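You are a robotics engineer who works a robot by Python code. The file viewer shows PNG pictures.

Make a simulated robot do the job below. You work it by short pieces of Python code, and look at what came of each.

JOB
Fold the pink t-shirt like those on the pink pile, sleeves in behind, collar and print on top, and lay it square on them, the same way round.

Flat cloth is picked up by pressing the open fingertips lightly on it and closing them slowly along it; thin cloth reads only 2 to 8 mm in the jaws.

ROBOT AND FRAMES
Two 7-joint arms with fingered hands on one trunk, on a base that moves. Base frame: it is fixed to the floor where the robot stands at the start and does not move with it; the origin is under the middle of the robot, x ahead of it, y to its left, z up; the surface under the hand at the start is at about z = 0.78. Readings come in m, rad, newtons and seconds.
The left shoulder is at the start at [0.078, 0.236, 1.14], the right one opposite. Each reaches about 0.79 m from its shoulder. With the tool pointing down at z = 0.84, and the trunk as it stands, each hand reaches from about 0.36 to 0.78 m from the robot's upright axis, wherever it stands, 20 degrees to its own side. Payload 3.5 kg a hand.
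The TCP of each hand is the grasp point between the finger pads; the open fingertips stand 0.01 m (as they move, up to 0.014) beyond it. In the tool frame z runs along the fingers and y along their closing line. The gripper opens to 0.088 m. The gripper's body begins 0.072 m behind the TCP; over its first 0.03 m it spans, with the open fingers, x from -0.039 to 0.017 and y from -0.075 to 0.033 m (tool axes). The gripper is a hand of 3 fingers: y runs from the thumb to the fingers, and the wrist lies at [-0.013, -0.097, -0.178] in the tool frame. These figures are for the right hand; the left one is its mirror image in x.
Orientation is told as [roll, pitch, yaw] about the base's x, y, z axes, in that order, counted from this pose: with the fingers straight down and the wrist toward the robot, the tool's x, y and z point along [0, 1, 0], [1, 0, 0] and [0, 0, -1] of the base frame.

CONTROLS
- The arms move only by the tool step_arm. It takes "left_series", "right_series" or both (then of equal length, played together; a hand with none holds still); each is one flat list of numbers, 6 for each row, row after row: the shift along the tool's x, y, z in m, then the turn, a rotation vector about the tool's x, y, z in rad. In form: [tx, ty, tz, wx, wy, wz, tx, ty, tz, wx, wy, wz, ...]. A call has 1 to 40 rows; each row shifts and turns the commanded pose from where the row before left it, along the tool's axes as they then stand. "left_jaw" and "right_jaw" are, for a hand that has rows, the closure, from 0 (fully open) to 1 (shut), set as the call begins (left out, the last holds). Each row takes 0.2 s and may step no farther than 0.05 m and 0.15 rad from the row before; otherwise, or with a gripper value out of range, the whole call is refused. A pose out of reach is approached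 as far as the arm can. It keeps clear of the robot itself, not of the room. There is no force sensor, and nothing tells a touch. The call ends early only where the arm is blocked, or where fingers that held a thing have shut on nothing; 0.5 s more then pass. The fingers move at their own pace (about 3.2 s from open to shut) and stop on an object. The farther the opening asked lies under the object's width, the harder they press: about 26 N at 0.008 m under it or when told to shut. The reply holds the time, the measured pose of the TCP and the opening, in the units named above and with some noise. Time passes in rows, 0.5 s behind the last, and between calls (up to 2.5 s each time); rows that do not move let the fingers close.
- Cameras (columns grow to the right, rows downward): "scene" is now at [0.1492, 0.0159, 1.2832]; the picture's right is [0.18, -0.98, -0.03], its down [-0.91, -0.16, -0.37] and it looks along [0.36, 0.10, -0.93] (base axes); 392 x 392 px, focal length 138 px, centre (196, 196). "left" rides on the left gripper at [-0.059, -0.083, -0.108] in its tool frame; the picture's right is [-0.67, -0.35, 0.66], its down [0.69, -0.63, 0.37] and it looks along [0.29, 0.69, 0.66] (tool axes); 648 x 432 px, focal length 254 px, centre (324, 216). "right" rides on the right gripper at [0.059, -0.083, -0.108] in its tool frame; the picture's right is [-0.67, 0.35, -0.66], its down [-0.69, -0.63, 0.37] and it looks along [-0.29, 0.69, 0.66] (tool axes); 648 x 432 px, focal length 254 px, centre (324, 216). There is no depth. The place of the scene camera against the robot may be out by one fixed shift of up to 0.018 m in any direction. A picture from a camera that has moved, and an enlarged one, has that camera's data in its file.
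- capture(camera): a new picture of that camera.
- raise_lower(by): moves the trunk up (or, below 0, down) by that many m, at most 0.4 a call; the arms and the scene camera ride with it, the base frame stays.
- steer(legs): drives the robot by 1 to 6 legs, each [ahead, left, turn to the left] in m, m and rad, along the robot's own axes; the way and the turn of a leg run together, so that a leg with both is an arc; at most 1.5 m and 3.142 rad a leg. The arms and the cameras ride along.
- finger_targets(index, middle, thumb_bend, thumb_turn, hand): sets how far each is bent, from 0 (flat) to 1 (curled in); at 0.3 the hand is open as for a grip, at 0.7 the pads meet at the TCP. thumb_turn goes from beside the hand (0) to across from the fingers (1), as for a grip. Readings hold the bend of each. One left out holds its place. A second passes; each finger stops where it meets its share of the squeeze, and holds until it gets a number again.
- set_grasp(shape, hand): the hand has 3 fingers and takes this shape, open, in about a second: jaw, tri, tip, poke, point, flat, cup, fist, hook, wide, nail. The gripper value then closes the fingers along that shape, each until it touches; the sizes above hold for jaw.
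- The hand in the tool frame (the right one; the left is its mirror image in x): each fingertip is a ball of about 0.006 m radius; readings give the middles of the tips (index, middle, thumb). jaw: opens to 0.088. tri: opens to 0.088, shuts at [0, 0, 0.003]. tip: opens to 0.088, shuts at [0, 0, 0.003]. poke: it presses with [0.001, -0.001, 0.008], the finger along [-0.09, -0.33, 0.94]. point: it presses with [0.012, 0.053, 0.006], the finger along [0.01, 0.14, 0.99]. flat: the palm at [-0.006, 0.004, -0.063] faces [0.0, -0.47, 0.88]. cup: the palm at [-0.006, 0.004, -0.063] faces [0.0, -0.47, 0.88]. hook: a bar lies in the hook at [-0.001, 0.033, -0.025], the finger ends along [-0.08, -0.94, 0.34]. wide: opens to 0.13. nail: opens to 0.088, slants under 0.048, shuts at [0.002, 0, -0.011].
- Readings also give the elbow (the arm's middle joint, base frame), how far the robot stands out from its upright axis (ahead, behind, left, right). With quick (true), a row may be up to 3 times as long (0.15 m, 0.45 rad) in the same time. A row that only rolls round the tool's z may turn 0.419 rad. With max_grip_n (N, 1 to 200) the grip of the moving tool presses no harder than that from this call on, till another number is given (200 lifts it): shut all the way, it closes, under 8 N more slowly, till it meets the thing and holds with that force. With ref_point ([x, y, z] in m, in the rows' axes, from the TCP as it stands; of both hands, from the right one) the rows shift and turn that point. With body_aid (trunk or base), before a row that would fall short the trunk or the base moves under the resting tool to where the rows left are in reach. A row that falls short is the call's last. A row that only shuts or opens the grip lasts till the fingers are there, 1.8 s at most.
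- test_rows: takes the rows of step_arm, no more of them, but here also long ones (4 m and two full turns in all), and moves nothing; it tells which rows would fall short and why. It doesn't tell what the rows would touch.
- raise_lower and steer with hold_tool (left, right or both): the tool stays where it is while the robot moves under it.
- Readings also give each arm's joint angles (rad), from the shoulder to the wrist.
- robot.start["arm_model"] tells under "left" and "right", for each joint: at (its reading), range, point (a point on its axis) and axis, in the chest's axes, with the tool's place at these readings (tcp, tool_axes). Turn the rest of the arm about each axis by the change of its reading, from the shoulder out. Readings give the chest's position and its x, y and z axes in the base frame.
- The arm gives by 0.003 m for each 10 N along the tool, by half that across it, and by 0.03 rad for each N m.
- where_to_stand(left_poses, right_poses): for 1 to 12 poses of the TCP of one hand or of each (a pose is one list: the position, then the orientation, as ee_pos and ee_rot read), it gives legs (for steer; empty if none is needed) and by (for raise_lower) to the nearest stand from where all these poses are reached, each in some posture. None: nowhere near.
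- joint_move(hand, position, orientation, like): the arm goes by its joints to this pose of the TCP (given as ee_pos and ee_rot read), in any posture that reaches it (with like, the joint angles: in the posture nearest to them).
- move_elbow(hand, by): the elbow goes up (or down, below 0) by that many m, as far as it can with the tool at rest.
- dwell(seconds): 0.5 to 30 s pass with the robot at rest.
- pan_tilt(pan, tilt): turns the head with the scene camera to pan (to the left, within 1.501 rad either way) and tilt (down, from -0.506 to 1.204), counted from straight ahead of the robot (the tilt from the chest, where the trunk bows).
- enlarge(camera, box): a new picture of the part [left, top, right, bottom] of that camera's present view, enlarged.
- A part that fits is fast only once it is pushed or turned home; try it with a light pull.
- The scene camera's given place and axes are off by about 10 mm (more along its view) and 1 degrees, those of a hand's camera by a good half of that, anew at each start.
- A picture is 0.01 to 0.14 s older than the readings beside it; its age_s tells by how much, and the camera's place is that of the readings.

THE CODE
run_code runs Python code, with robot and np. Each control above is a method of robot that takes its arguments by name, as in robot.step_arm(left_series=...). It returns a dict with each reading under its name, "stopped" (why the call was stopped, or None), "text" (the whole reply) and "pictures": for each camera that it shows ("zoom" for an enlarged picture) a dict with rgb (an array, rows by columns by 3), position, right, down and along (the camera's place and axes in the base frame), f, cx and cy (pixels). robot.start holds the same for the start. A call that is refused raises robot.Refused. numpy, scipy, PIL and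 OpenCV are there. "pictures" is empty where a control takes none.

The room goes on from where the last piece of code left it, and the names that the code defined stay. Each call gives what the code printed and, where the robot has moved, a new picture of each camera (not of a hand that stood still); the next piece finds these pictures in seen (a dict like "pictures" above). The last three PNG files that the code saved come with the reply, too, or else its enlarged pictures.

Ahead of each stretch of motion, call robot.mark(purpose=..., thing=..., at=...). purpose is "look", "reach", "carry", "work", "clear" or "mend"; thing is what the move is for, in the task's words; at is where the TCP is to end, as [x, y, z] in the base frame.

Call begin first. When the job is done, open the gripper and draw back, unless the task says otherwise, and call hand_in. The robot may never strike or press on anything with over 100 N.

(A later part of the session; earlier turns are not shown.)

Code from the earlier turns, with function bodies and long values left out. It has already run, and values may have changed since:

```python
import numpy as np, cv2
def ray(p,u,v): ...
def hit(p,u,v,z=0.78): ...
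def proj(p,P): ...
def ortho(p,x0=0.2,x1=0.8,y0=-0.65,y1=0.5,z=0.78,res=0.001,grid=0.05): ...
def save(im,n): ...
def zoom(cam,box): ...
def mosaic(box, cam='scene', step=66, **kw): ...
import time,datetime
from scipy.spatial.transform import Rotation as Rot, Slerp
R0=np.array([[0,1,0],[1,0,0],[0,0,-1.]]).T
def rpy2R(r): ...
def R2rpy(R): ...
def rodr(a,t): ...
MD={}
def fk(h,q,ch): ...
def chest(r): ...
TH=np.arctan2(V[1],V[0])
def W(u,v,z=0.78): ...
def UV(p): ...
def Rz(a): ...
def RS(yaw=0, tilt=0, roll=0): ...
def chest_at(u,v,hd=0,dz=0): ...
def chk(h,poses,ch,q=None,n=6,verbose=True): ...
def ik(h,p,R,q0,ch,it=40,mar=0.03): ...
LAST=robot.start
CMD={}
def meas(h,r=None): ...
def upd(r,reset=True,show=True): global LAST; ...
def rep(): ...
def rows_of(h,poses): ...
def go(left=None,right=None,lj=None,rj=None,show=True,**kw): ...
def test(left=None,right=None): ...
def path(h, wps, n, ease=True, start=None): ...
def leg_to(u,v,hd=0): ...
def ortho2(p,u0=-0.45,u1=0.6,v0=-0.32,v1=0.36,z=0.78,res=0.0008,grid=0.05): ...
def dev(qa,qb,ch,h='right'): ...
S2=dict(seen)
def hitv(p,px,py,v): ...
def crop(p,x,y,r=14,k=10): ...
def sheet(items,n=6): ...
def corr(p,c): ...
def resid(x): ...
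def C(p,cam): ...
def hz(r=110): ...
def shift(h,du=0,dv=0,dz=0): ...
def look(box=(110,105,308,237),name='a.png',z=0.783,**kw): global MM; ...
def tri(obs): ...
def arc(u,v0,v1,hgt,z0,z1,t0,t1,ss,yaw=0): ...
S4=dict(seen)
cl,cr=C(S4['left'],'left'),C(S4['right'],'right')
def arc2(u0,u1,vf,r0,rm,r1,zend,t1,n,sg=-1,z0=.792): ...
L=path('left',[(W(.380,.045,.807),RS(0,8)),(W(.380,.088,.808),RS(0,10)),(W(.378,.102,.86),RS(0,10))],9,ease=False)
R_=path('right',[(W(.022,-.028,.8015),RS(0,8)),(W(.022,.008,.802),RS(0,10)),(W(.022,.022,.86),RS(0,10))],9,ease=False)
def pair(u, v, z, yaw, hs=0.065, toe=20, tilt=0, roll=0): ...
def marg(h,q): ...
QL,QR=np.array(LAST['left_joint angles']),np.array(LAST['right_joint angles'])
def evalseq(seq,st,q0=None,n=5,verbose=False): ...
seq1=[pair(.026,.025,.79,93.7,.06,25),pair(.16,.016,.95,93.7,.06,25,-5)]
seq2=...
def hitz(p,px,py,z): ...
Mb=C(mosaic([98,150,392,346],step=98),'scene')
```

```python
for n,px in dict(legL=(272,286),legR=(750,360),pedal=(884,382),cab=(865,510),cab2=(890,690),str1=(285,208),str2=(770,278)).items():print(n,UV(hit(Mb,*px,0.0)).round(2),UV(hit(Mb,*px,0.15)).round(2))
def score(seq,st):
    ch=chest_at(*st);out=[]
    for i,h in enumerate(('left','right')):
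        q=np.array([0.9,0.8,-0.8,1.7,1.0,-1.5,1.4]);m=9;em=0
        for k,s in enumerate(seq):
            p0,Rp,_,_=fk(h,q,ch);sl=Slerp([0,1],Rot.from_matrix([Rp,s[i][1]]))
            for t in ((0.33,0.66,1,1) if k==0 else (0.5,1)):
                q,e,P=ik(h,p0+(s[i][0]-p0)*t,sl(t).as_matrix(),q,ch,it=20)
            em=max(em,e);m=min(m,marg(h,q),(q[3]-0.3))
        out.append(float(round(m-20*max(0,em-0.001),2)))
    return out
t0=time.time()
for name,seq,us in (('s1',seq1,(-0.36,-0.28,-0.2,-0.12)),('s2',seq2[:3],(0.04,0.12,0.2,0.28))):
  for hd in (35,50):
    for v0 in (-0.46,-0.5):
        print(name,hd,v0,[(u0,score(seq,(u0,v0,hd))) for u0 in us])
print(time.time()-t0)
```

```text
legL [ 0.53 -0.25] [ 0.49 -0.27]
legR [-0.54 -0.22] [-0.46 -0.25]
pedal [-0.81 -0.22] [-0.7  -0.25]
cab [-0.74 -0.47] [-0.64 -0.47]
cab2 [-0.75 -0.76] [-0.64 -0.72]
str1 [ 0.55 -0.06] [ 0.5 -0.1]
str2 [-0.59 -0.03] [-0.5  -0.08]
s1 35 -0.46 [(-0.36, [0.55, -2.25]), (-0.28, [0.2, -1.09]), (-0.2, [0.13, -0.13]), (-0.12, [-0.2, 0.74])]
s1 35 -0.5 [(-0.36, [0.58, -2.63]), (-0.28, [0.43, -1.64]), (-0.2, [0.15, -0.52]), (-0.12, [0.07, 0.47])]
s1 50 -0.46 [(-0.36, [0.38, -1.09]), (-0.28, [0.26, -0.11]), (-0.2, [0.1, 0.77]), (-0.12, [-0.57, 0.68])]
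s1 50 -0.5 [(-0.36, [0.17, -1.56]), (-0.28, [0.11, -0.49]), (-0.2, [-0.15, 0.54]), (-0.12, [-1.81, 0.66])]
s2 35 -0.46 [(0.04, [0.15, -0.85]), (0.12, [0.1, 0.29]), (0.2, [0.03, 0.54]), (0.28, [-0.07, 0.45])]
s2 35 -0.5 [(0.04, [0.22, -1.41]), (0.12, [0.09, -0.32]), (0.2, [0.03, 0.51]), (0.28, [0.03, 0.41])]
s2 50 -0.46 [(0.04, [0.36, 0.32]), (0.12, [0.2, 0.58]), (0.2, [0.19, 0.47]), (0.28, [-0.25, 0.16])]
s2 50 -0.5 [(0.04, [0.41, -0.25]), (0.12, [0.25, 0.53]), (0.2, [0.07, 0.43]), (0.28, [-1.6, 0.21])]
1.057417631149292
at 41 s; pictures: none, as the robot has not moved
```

```python
def best(seq,us,vs,hds,k=6):
    r=[(min(s),s,(u,v,h)) for u in us for v in vs for h in hds for s in [score(seq,(u,v,h))]]
    r.sort(key=lambda a:-a[0])
    for x in r[:k]:print(x[1],np.round(x[2],2))
    return r
print('s1');r1=best(seq1,np.arange(-0.40,-0.15,0.04),(-0.47,-0.5),(40,50,60,70))
print('s2');r2=best(seq2[:3],np.arange(-0.04,0.21,0.04),(-0.47,-0.5),(40,50,60,70))
print('s2+hang');r2=best(seq2[:3]+[pair(.33,0,1.07,85,.07,15,30,6)],np.arange(-0.04,0.21,0.04),(-0.47,-0.5),(40,50,60,70))
pa=np.array([0.954,-0.3]);pc=np.array([-0.092,-0.01])
def PP(s,z,tilt,**k): c=pc-pa*s;return pair(c[0],c[1],z,-73,k.get('hs',.07),k.get('toe',15),tilt,k.get('roll',6))
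seq3=[PP(.24,1.08,35),PP(.15,.97,40),PP(.04,.84,45),PP(-.03,.84,25)]
print('s3');r3=best(seq3,np.arange(-0.1,0.41,0.05),(-0.47,-0.52,-0.58),(-15,-30,-45,-60),k=10)
```

```text
s1
[0.16, 0.45] [-0.24 -0.47 50.  ]
[0.12, 0.29] [-0.2  -0.47 40.  ]
[0.1, 0.4] [-0.16 -0.5  40.  ]
[0.09, 0.64] [-0.16 -0.47 40.  ]
[0.08, 0.74] [-0.2  -0.47 50.  ]
[0.05, 0.09] [-0.24 -0.5  50.  ]
s2
[0.34, 0.38] [ 0.08 -0.5  50.  ]
[0.31, 0.6] [ 0.08 -0.47 50.  ]
[0.28, 0.35] [ 0.   -0.47 60.  ]
[0.27, 0.6] [ 4.0e-02 -4.7e-01  6.0e+01]
[0.25, 0.56] [ 0.12 -0.47 50.  ]
[0.25, 0.53] [ 0.12 -0.5  50.  ]
s2+hang
[0.25, 0.35] [ 0.   -0.47 60.  ]
[0.15, 0.55] [ 0.08 -0.47 60.  ]
[0.15, 0.38] [ 0.08 -0.5  50.  ]
[0.14, 0.6] [ 4.0e-02 -4.7e-01  6.0e+01]
[0.13, 0.49] [ 0.12 -0.47 60.  ]
[0.13, 0.53] [ 0.12 -0.5  50.  ]
s3
[0.41, 0.26] [  0.2   -0.47 -45.  ]
[0.6, 0.24] [  0.25  -0.47 -60.  ]
[0.59, 0.16] [  0.15  -0.47 -45.  ]
[0.51, 0.14] [  0.2   -0.47 -60.  ]
[0.5, 0.13] [  0.1   -0.47 -30.  ]
[0.4, 0.12] [  0.15  -0.52 -45.  ]
[0.67, 0.06] [  0.05  -0.47 -30.  ]
[0.53, 0.05] [  0.1   -0.47 -45.  ]
[0.41, 0.04] [  0.05  -0.52 -30.  ]
[0.72, 0.04] [  0.1   -0.52 -45.  ]
at 41 s; pictures: none, as the robot has not moved
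```

```python
def rel(poses,st):
    # poses at stand st -> same poses relative to the robot as it stands now
    b=LAST['robot x, y, heading'];Rn=Rz(b[2]);Rs=Rz(TH+np.radians(st[2]));o=W(st[0],st[1],0)
    return [(np.r_[b[:2],0]+Rn@Rs.T@(p-o),Rn@Rs.T@R) for p,R in poses]
def tst(items):
    Ls=[];Rs=[]
    for pr,st in items:
        l,r=rel(pr,st);Ls.append(l);Rs.append(r)
    test(Ls,Rs)
s1,s2,s3=(-0.23,-0.48,50),(0.08,-0.48,50),(0.19,-0.48,-45)
pre=pair(.026,.025,.85,93.7,.06,25)
items=[(pre,s1)]+[(p,s1) for p in seq1]+[(p,s2) for p in (pair(.42,0,.81,93.7,.06,25,-15),pair(.45,0,.795,93.7,.07,12,0,6),pair(.36,0,1.0,80,.07,15,20,6),pair(.33,0,1.07,50,.07,15,30,6))]+[(p,s3) for p in seq3]
tst(items)
_,qs=evalseq([pre]+seq1,s1,verbose=True)
_,qs=evalseq([i[0] for i in items[3:7]],s2,qs,verbose=True)
_,qs=evalseq(seq3,s3,qs,verbose=True)
```

```text
every row is in reach
left fingertips at the last pose, as now bent (base frame): [[0.457, 0.149, 0.848], [0.469, 0.157, 0.848], [0.44, 0.185, 0.83]]
right fingertips at the last pose, as now bent (base frame): [[0.38, 0.06, 0.846], [0.374, 0.047, 0.847], [0.341, 0.072, 0.829]]
left [ 0.022 -0.035] 0.85 err 0.000 [ 1.32 -0.27 -0.97  1.    0.95 -2.16  2.33] elb [ 0.05 -0.35] 1.01
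left [ 0.022 -0.035] 0.79 err 0.000 [ 1.39 -0.26 -1.27  0.85  1.05 -1.87  2.35] elb [ 0.05 -0.34] 1.02
left [ 0.156 -0.044] 0.95 err 0.000 [ 1.66  0.19 -1.16  1.13  1.5  -1.96  2.2 ] elb [ 0.17 -0.37] 1.12
right [0.03  0.085] 0.85 err 0.000 [ 0.9   1.   -0.64  1.37  2.07 -1.38 -0.5 ] elb [-0.31  0.03] 1.03
right [0.03  0.085] 0.79 err 0.000 [ 0.77  0.82 -0.47  1.26  1.91 -1.44 -0.59] elb [-0.3   0.01] 0.98
right [0.164 0.076] 0.95 err 0.000 [ 1.37  0.57 -0.5   0.76  1.92 -1.79 -0.33] elb [-0.14 -0.01] 1.08
left [ 0.416 -0.06 ] 0.81 err 0.000 [ 1.42  0.12 -1.26  1.14  1.32 -1.68  2.2 ] elb [ 0.47 -0.38] 1.04
left [ 0.445 -0.07 ] 0.795 err 0.000 [ 1.29  0.04 -1.19  1.12  1.02 -1.96  2.52] elb [ 0.44 -0.39] 1.0
left [ 0.372 -0.069] 1.0 err 0.000 [ 1.23 -0.23 -0.77  1.51  0.78 -2.69  2.28] elb [ 0.37 -0.36] 0.99
left [ 0.375 -0.054] 1.07 err 0.000 [ 1.44  0.15 -0.91  1.81  0.85 -2.11  1.82] elb [ 0.48 -0.38] 1.06
right [0.424 0.06 ] 0.81 err 0.000 [ 1.13  0.52 -0.53  0.83  1.76 -1.73 -0.36] elb [ 0.14 -0.02] 1.01
right [0.455 0.07 ] 0.795 err 0.000 [ 1.02  0.49 -0.35  0.84  1.64 -1.42 -0.43] elb [ 0.12 -0.03] 0.98
right [0.348 0.069] 1.0 err 0.000 [ 0.67  0.99 -0.1   1.8   1.81 -1.3   0.06] elb [-0.05  0.02] 1.0
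right [0.285 0.054] 1.07 err 0.000 [ 0.41  1.32  0.06  2.32  1.2  -1.17  0.99] elb [-0.14  0.01] 1.07
left [-0.3    0.129] 1.08 err 0.000 [ 1.51  0.55 -0.7   0.72  1.89 -0.76 -0.5 ] elb [ 0.13 -0.01] 1.12
left [-0.215  0.102] 0.97 err 0.000 [ 0.96  0.67 -0.47  1.34  1.54 -0.62 -0.4 ] elb [0.24 0.  ] 0.99
left [-0.11   0.069] 0.84 err 0.000 [ 0.45  0.55 -0.23  1.54  1.78 -0.57 -1.  ] elb [ 0.33 -0.08] 0.89
left [-0.043  0.048] 0.84 err 0.000 [ 0.42  0.87 -0.35  1.81  1.44 -0.74 -0.21] elb [ 0.39 -0.04] 0.94
right [-0.341 -0.005] 1.08 err 0.000 [ 1.45  0.34 -0.76  1.28  0.5  -1.73  1.59] elb [-0.24 -0.38] 1.08
right [-0.256 -0.032] 0.97 err 0.000 [ 1.1   0.17 -0.81  1.51  0.12 -1.86  1.71] elb [-0.19 -0.4 ] 0.97
right [-0.151 -0.065] 0.84 err 0.000 [ 0.74 -0.05 -0.99  1.41 -0.4  -1.8   1.86] elb [-0.1  -0.44] 0.88
right [-0.084 -0.086] 0.84 err 0.000 [ 0.63 -0.18 -0.9   1.59 -0.14 -1.97  1.77] elb [-0.05 -0.44] 0.87
at 41 s; pictures: scene
```

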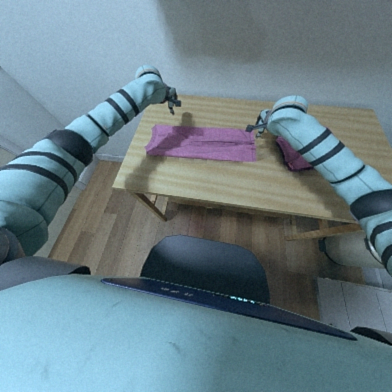

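```python
s1=(-0.24,-0.48,50)
lg=leg_to(*s1);print(lg)
robot.mark(purpose='reach',thing='hem corners of the pink t-shirt',at=list(W(.03,.085,.79)))
upd(robot.steer(legs=[lg]))
print(LAST['stands out'])
```

```text
[-0.051400158183375136, -0.4268214744782715, 0.8746017420671263]
left uv [ 0.4432 -0.1946] z 0.8613 m-c [0. 0. 0.] rpy [  0.2 -10.1  49.6] gap 0.0311 q [ 1.07  0.7  -0.72  1.22  0.88 -1.13  1.  ] 
    tips [[-0.0051, 0.0223, 0.0031], [0.0084, 0.0229, 0.0027], [0.0001, -0.0222, 0.001]] [0.56, 0.56, 0.56, 1.0]
right uv [0.1529 0.0272] z 0.8599 m-c [0. 0. 0.] rpy [ 0.  -9.9 49.9] gap 0.0298 q [ 0.97  0.61 -0.74  1.6   0.78 -1.5   1.38] 
    tips [[0.0048, 0.0205, 0.004], [-0.0084, 0.0212, 0.0028], [-0.0003, -0.0226, 0.0022]] [0.56, 0.56, 0.56, 1.0]
t 43.9 robot [-0.244 -0.477] 50.2 chest [-0.0646, -0.3191, 1.1343]
[0.76, 0.26, 0.44, 0.43]
at 44 s; pictures: scene, right, left
```

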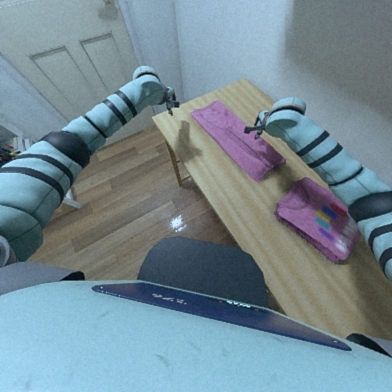

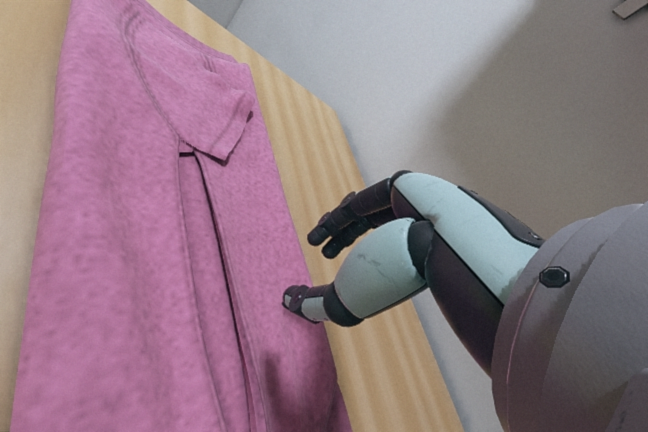

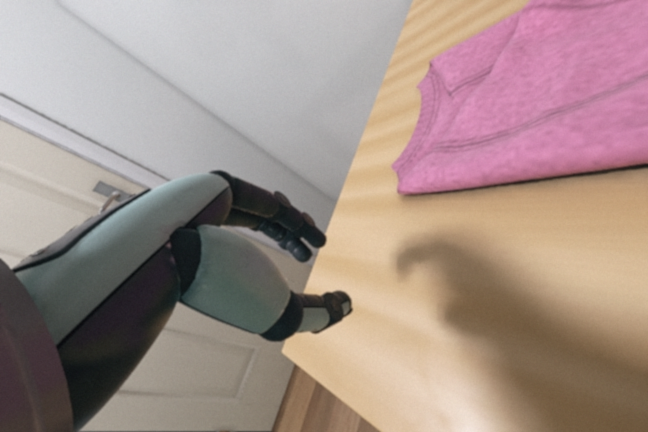

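```python
S5=dict(seen)
M5=mosaic([180,80,378,278]);c5=C(M5,'scene')
save(M5['rgb'],'m.png')
save(ortho2(c5,u0=-0.1,u1=0.55,v0=-0.15,v1=0.2,z=0.786,res=0.0005),'a.png')
save(ortho2(c5,u0=-0.45,u1=-0.03,v0=-0.15,v1=0.22,z=0.813,res=0.0004),'b.png')
```

```text
at 44 s; pictures: m.png, a.png, b.png
```

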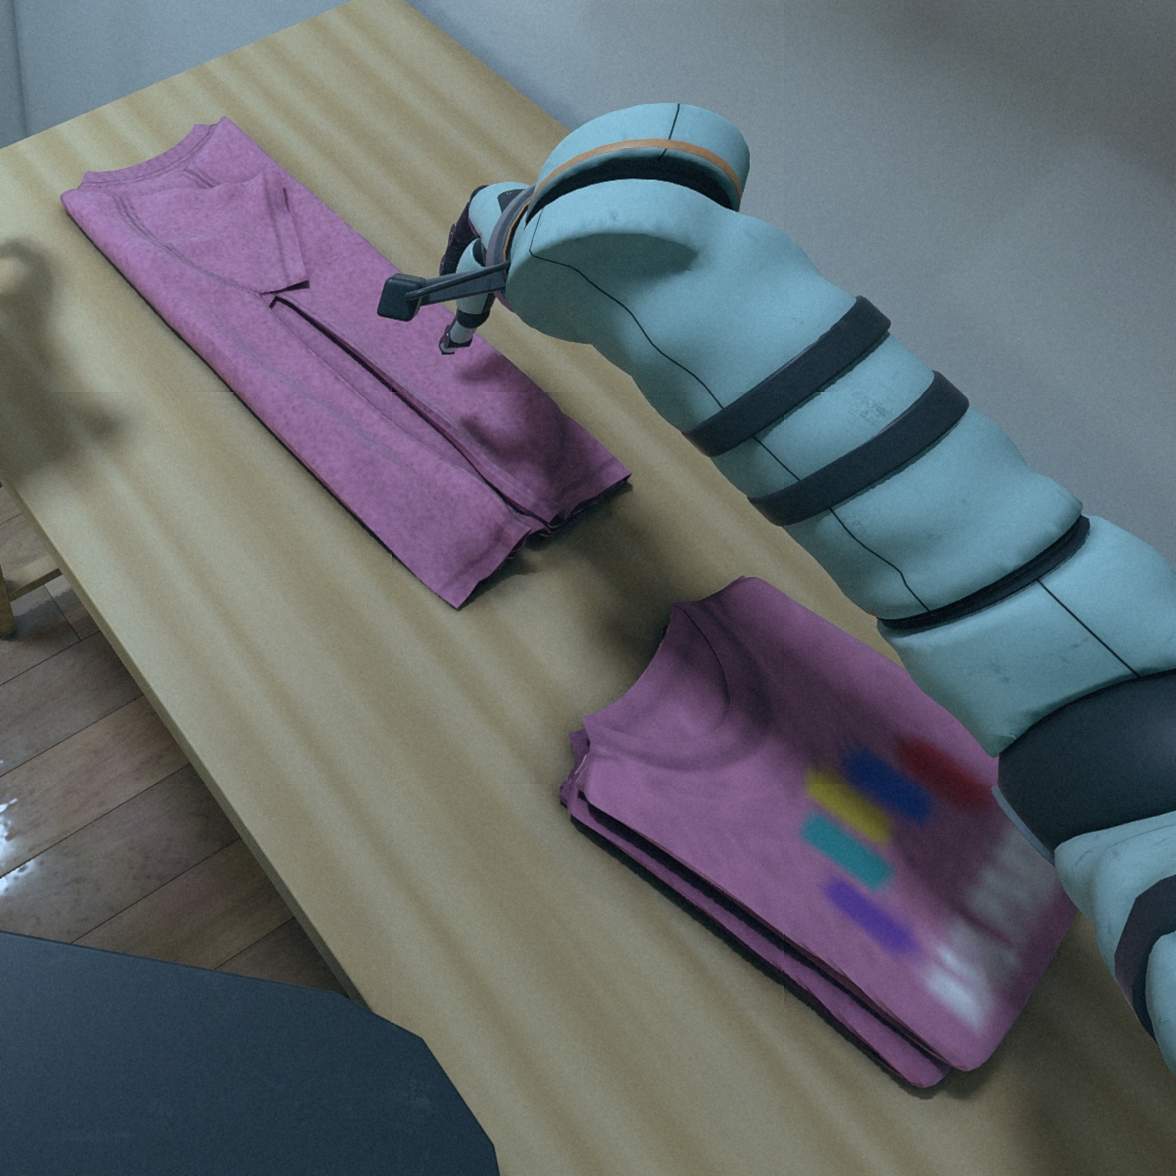

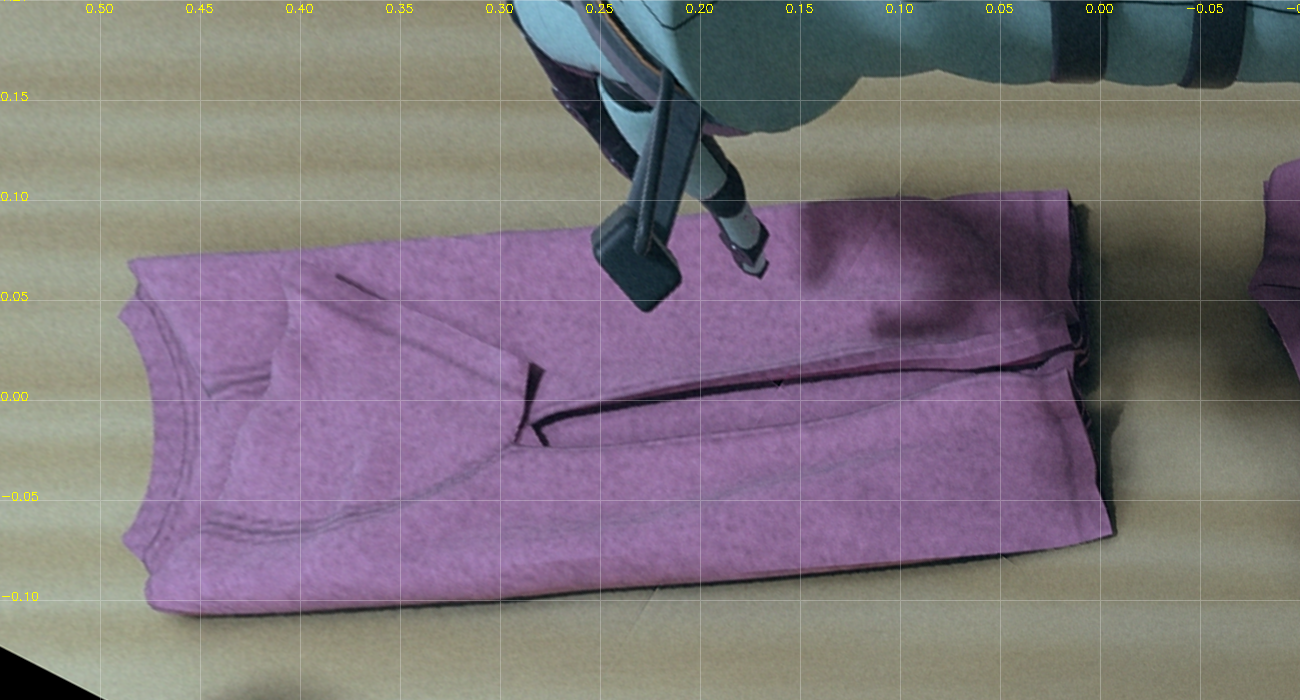

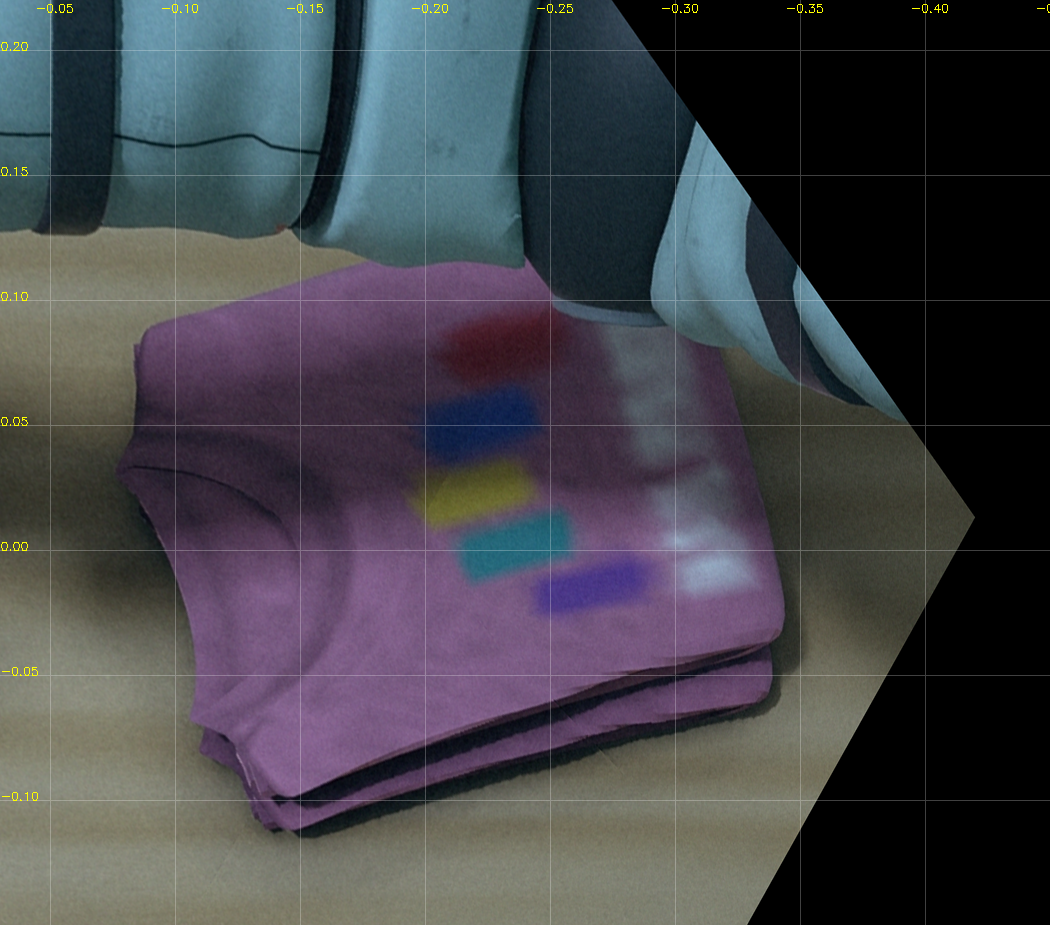

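```python
pl,pr=pair(.031,.0165,.825,96,.057,25)
print(UV(pl[0]),UV(pr[0]))
L=path('left',[(W(.12,-.10,.87),RS(66,3)),pl],14)
R_=path('right',[(W(.06,.07,.85),RS(105,2)),pr],14)
test(L,R_)
go(L,R_)
hz(140)
```

```text
[ 0.02504188 -0.04018775] [0.03695812 0.07318775]
every row is in reach
left fingertips at the last pose, as now bent (base frame): [[0.421, -0.151, 0.821], [0.409, -0.144, 0.821], [0.394, -0.186, 0.822]]
right fingertips at the last pose, as now bent (base frame): [[0.506, -0.162, 0.821], [0.519, -0.157, 0.822], [0.524, -0.201, 0.823]]
left uv [ 0.0243 -0.0394] z 0.824 m-c [ 0.6 -0.9 -1. ] rpy [ 0.2  0.1 71.2] gap 0.0311 q [ 1.35 -0.19 -1.11  1.02  1.06 -2.1   2.42] 
    tips [[-0.0051, 0.0223, 0.0031], [0.0084, 0.0229, 0.0027], [0.0001, -0.0222, 0.001]] [0.56, 0.56, 0.56, 1.0]
right uv [0.0371 0.0731] z 0.8251 m-c [-0.   0.2  0.1] rpy [-1.000e-01  0.000e+00  1.207e+02] gap 0.0298 q [ 0.92  0.91 -0.68  1.32  2.02 -1.35 -0.54] 
    tips [[0.0048, 0.0205, 0.004], [-0.0084, 0.0212, 0.0028], [-0.0003, -0.0226, 0.0022]] [0.56, 0.56, 0.56, 1.0]
t 47.6 robot [-0.244 -0.477] 50.2 chest [-0.0637, -0.3207, 1.1342]
at 48 s; pictures: scene, right, left, h.png
```

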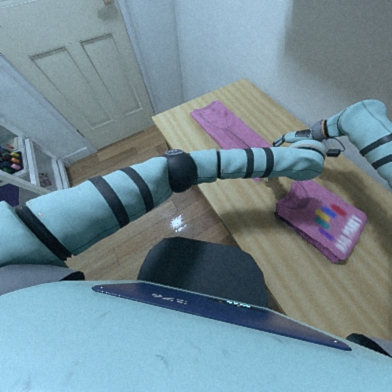

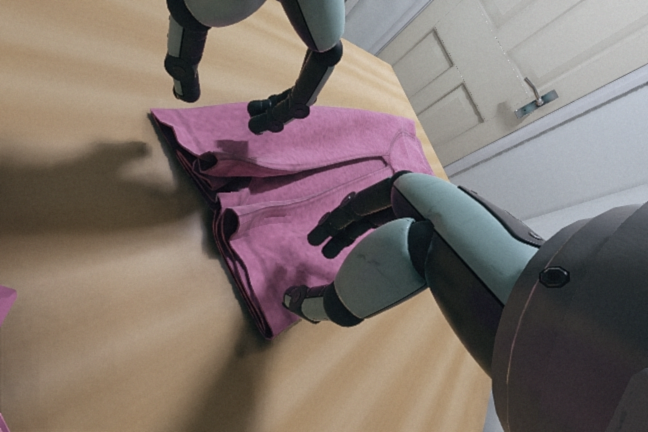

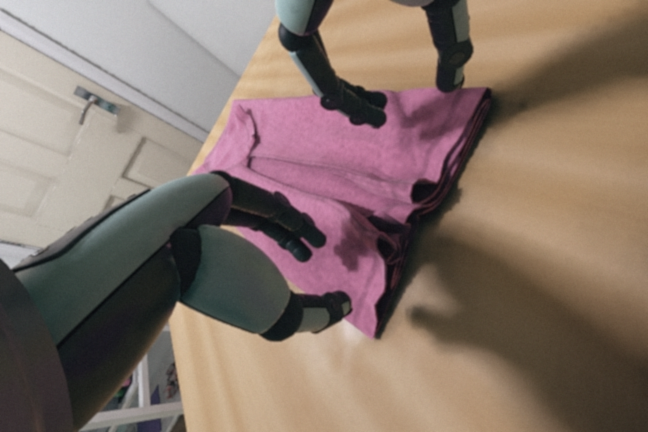

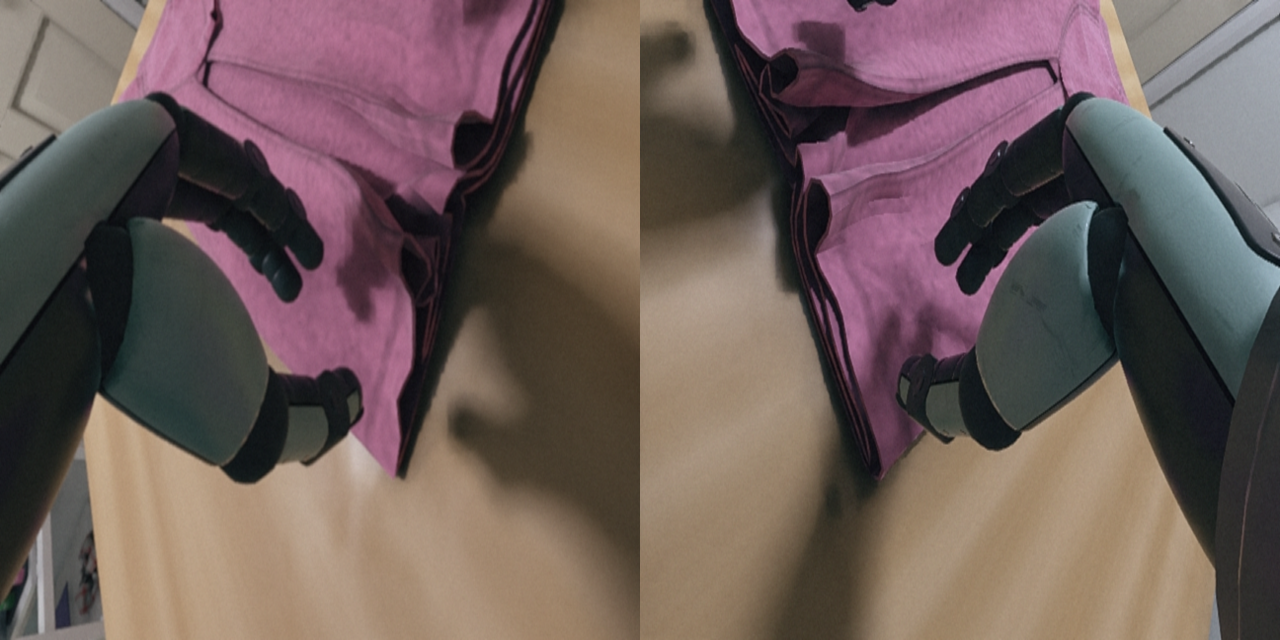

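```python
S6=dict(seen);cl,cr=C(S6['left'],'left'),C(S6['right'],'right')
for n,a,b in (('far',(490,89),(269,339)),('near',(377,338),(151,110))):
    X,e=tri([(cl,*a),(cr,*b)]);print(n,UV(X).round(4),X[2].round(4),e)
a=ortho2(cl,u0=-0.04,u1=0.14,v0=-0.1,v1=0.14,z=0.789,res=0.0003,grid=0.02);b=ortho2(cr,u0=-0.04,u1=0.14,v0=-0.1,v1=0.14,z=0.789,res=0.0003,grid=0.02)
for im in (a,b):
    for h in ('left','right'):
        p,R=meas(h)
        for t in LAST[h+'_fingertips']:
            u,v=UV(p+R@np.array(t));cv2.circle(im,(int((0.14-u)/0.0003),int((0.14-v)/0.0003)),20,(0,255,0),1)
save(np.hstack([a,b]),'a.png')
```

```text
far [0.0143 0.1056] 0.7889 [np.float64(0.5), np.float64(0.5)]
near [-0.0022 -0.0611] 0.7774 [np.float64(3.0), np.float64(2.9)]
at 48 s; pictures: a.png
```

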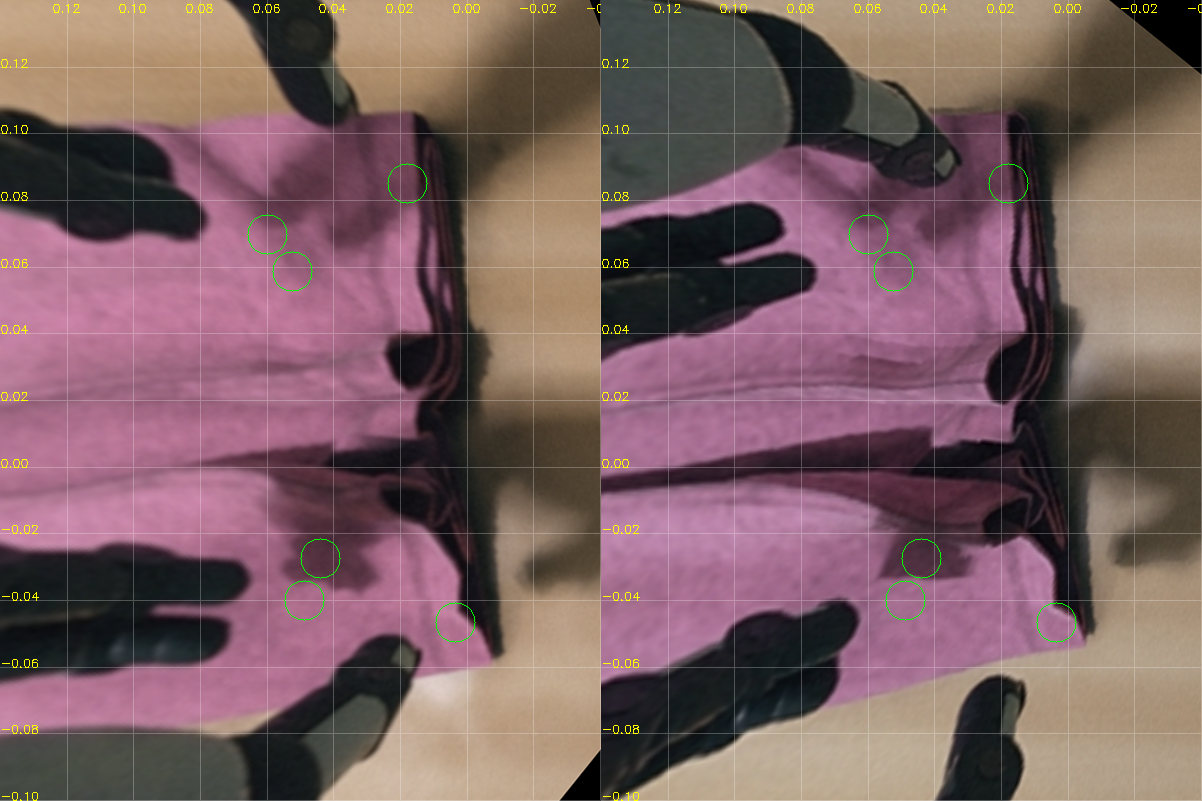

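```python
pl,pr=pair(.034,.018,.7895,96,.056,25)
go(path('left',[pl],4),path('right',[pr],4))
robot.mark(purpose='work',thing='pinch the hem corners of the pink t-shirt',at=list(pr[0]))
go([CMD['left']]*6,[CMD['right']]*6,lj=1.0,rj=1.0)
hz(140)
```

```text
left uv [ 0.0273 -0.0368] z 0.7931 m-c [ 0.6 -1.   3.6] rpy [ 0.  -0.5 71.1] gap 0.0316 q [ 1.4  -0.2  -1.29  0.9   1.1  -1.9   2.4 ] 
    tips [[-0.0052, 0.0208, 0.0033], [0.0084, 0.0229, 0.0027], [0.0001, -0.0222, 0.001]] [0.56, 0.56, 0.56, 1.0]
right uv [0.0395 0.0729] z 0.7931 m-c [-0.9 -0.1  3.6] rpy [-3.000e-01 -1.000e-01  1.206e+02] gap 0.0304 q [ 0.9   0.85 -0.68  1.23  1.98 -1.31 -0.62] 
    tips [[0.0048, 0.0205, 0.004], [-0.0098, 0.0205, 0.0036], [-0.0009, -0.0223, 0.0016]] [0.56, 0.56, 0.56, 1.0]
t 48.9 robot [-0.244 -0.477] 50.2 chest [-0.0665, -0.3214, 1.1348]
left uv [ 0.028  -0.0362] z 0.7928 m-c [ 1.4 -0.5  3.3] rpy [ 0.  -0.4 71.1] gap 0.0006 q [ 1.41 -0.2  -1.28  0.9   1.1  -1.9   2.4 ] 
    tips [[-0.0048, 0.0159, 0.0018], [0.0098, 0.0084, 0.0025], [-0.0022, 0.0025, 0.0022]] [0.62, 0.69, 0.7, 1.0]
right uv [0.0398 0.0728] z 0.7931 m-c [-0.9  0.2  3.6] rpy [ -0.3   0.  120.7] gap 0.0 q [ 0.9   0.85 -0.68  1.23  1.98 -1.31 -0.62] 
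    tips [[0.0024, 0.0016, 0.0022], [-0.0099, 0.0022, 0.0029], [-0.0023, -0.0086, 0.0023]] [0.71, 0.71, 0.69, 1.0]
t 52.0 robot [-0.244 -0.477] 50.2 chest [-0.0664, -0.3211, 1.1344]
at 52 s; pictures: scene, right, left, h.png
```

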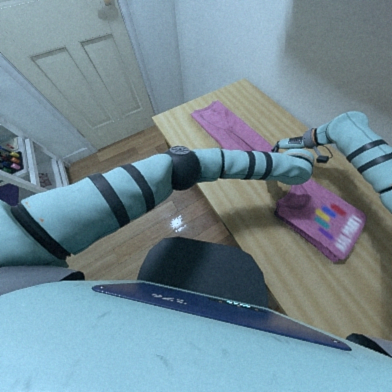

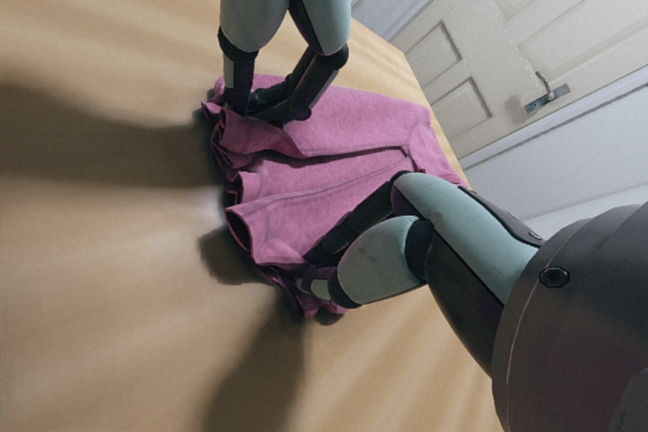

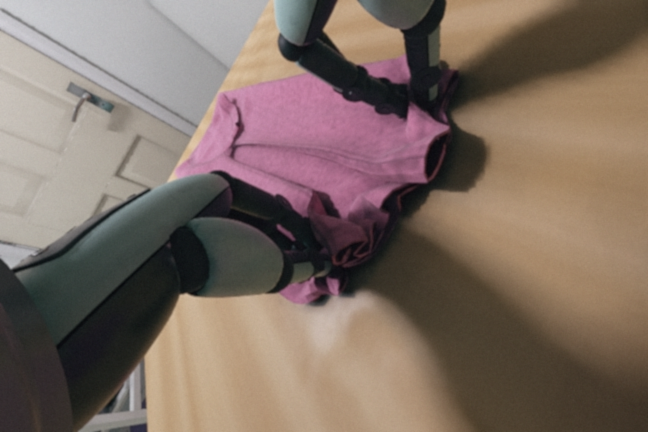

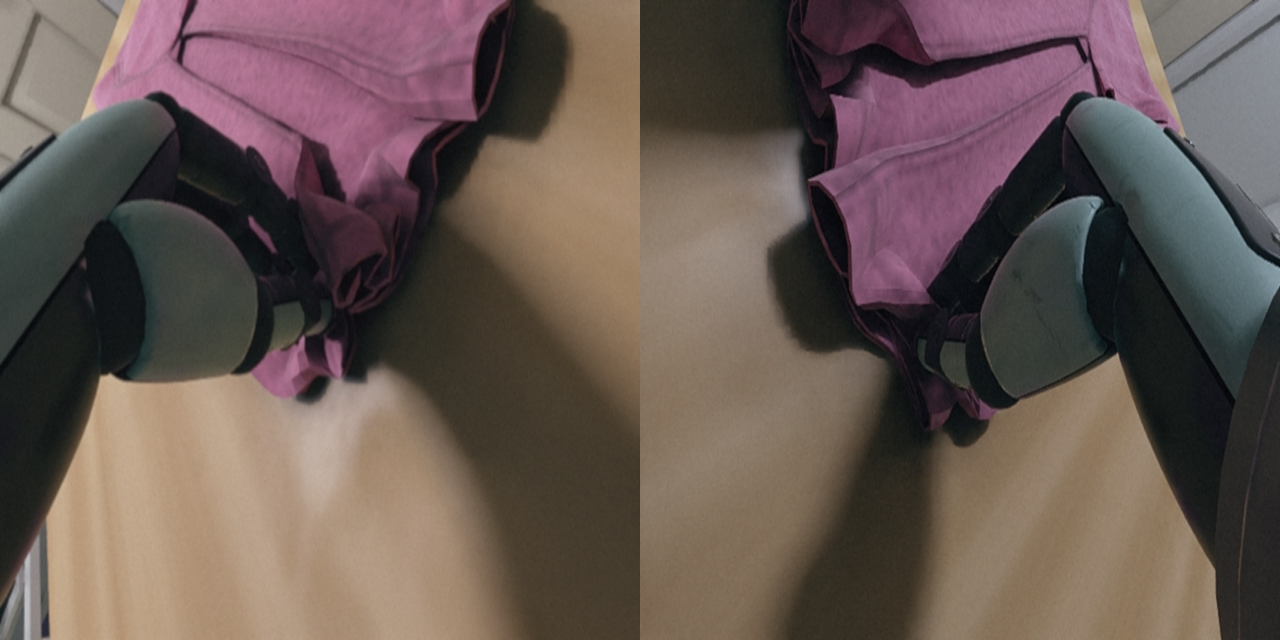

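```python
pl,pr=pair(.056,.012,.877,94,.060,22)
robot.mark(purpose='work',thing='fold the hem of the pink t-shirt up to the collar',at=list(W(.41,.05,.81)))
go(path('left',[pl],6),path('right',[pr],6))
hz(140)
look(box=(180,80,312,212),u0=-0.1,u1=0.55,v0=-0.15,v1=0.2,res=0.0006,z=0.786)
```

```text
left uv [ 0.0515 -0.0478] z 0.8754 m-c [-0.  -0.3 -1.6] rpy [ 0.1 -0.2 72.1] gap 0.0002 q [ 1.67  0.01 -1.41  1.17  1.53 -2.    2.58] 
    tips [[-0.0048, 0.0162, 0.0033], [0.0102, 0.0058, 0.0021], [-0.0022, 0.0025, 0.0022]] [0.62, 0.7, 0.7, 1.0]
right uv [0.0605 0.0708] z 0.8769 m-c [-1.   0.5 -0.1] rpy [  0.    0.  116.3] gap 0.0 q [ 1.03  0.93 -0.7   1.36  2.01 -1.37 -0.35] 
    tips [[0.0024, 0.0016, 0.0022], [-0.0099, 0.0022, 0.0029], [-0.0023, -0.0086, 0.0023]] [0.71, 0.71, 0.69, 1.0]
t 54.4 robot [-0.244 -0.477] 50.2 chest [-0.0638, -0.3202, 1.1346]
at 55 s; pictures: scene, right, left, h.png, m.png, a.png
```

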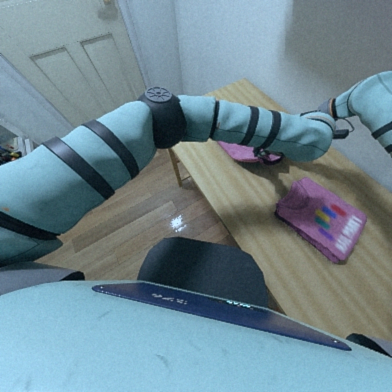

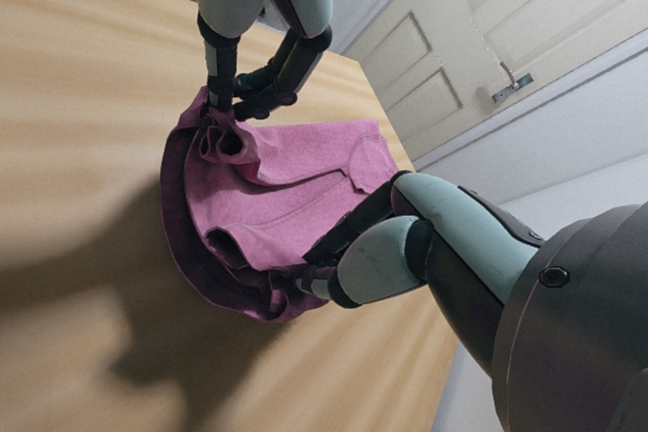

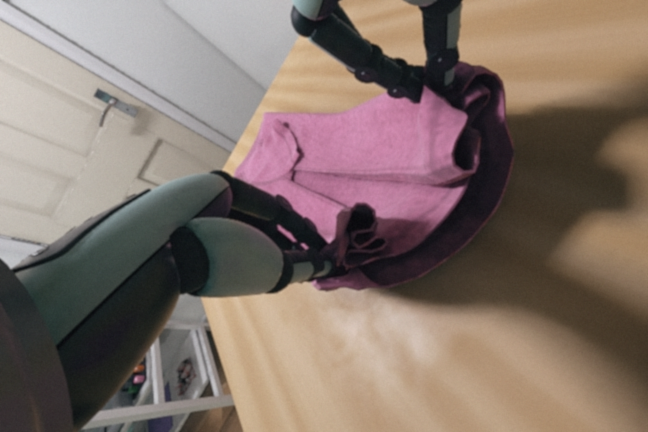

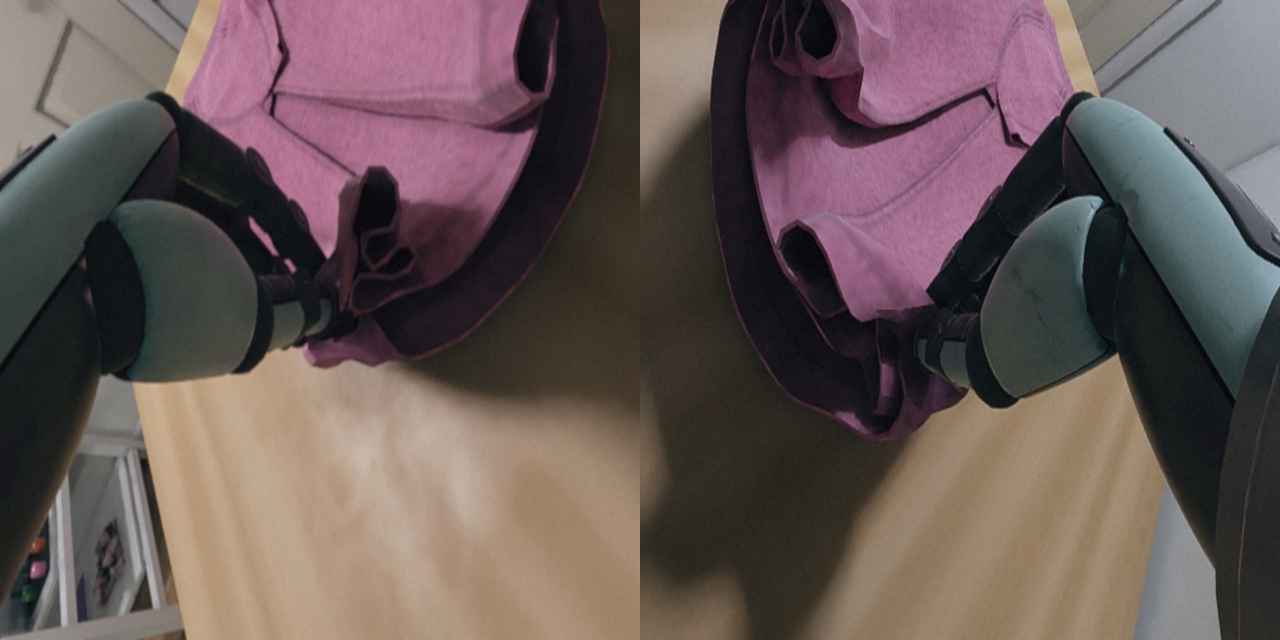

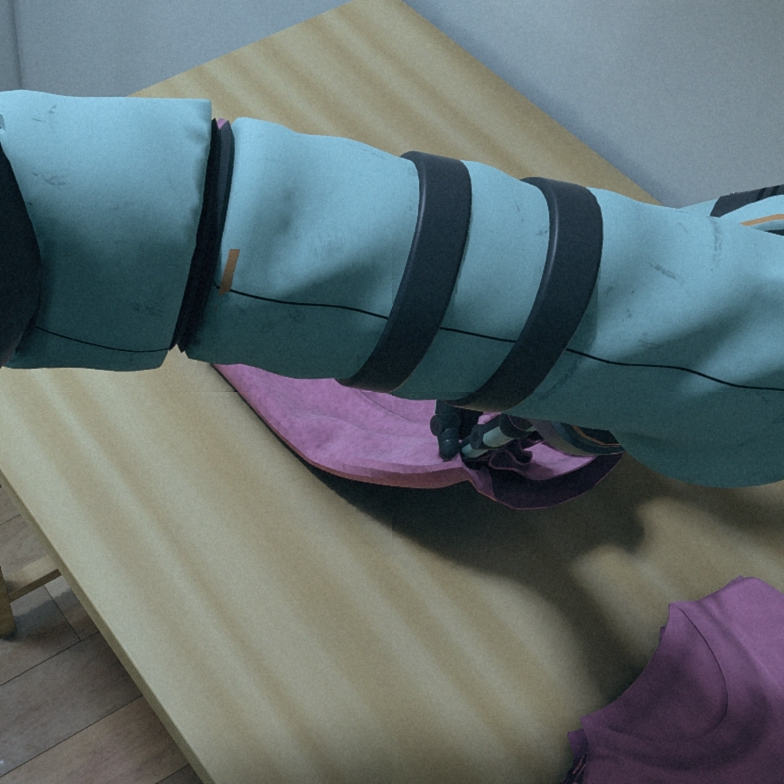

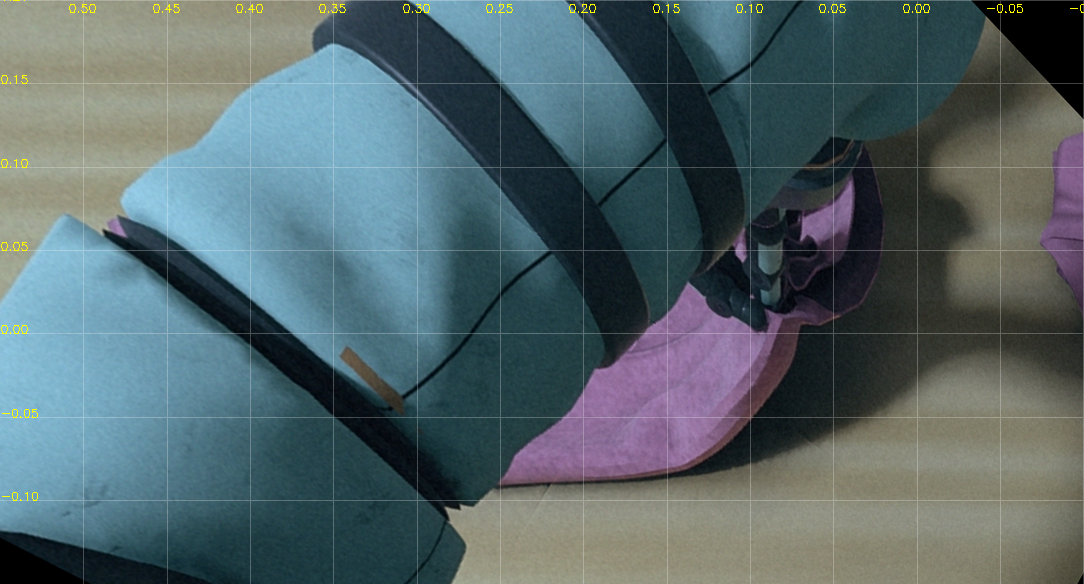

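```python
b=LAST['robot x, y, heading'];ru,rv=UV(b);hd=np.degrees(b[2]-TH)
lg=leg_to(ru+0.305,rv-0.012,hd);lg[2]=0.0;print(lg)
upd(robot.steer(legs=[lg]))
hz(140)
look(box=(150,110,348,242),u0=0.0,u1=0.58,v0=-0.17,v1=0.18,res=0.0006,z=0.786)
```

```text
[0.2266262657736111, 0.20447380189527595, 0.0]
left uv [ 0.3576 -0.0594] z 0.8749 m-c [0. 0. 0.] rpy [ 0.1 -0.1 72.1] gap 0.0002 q [ 1.67  0.01 -1.41  1.17  1.53 -2.    2.58] 
    tips [[-0.0048, 0.0162, 0.0033], [0.0102, 0.0058, 0.0021], [-0.0022, 0.0025, 0.0022]] [0.62, 0.7, 0.7, 1.0]
right uv [0.3665 0.059 ] z 0.8766 m-c [0. 0. 0.] rpy [1.000e-01 1.000e-01 1.161e+02] gap 0.0 q [ 1.03  0.93 -0.7   1.36  2.01 -1.37 -0.35] 
    tips [[0.0024, 0.0016, 0.0022], [-0.0099, 0.0022, 0.0029], [-0.0023, -0.0086, 0.0023]] [0.71, 0.71, 0.69, 1.0]
t 57.0 robot [ 0.061 -0.492] 49.6 chest [-0.0071, -0.0191, 1.1345]
at 57 s; pictures: scene, right, left, h.png, m.png, a.png
```

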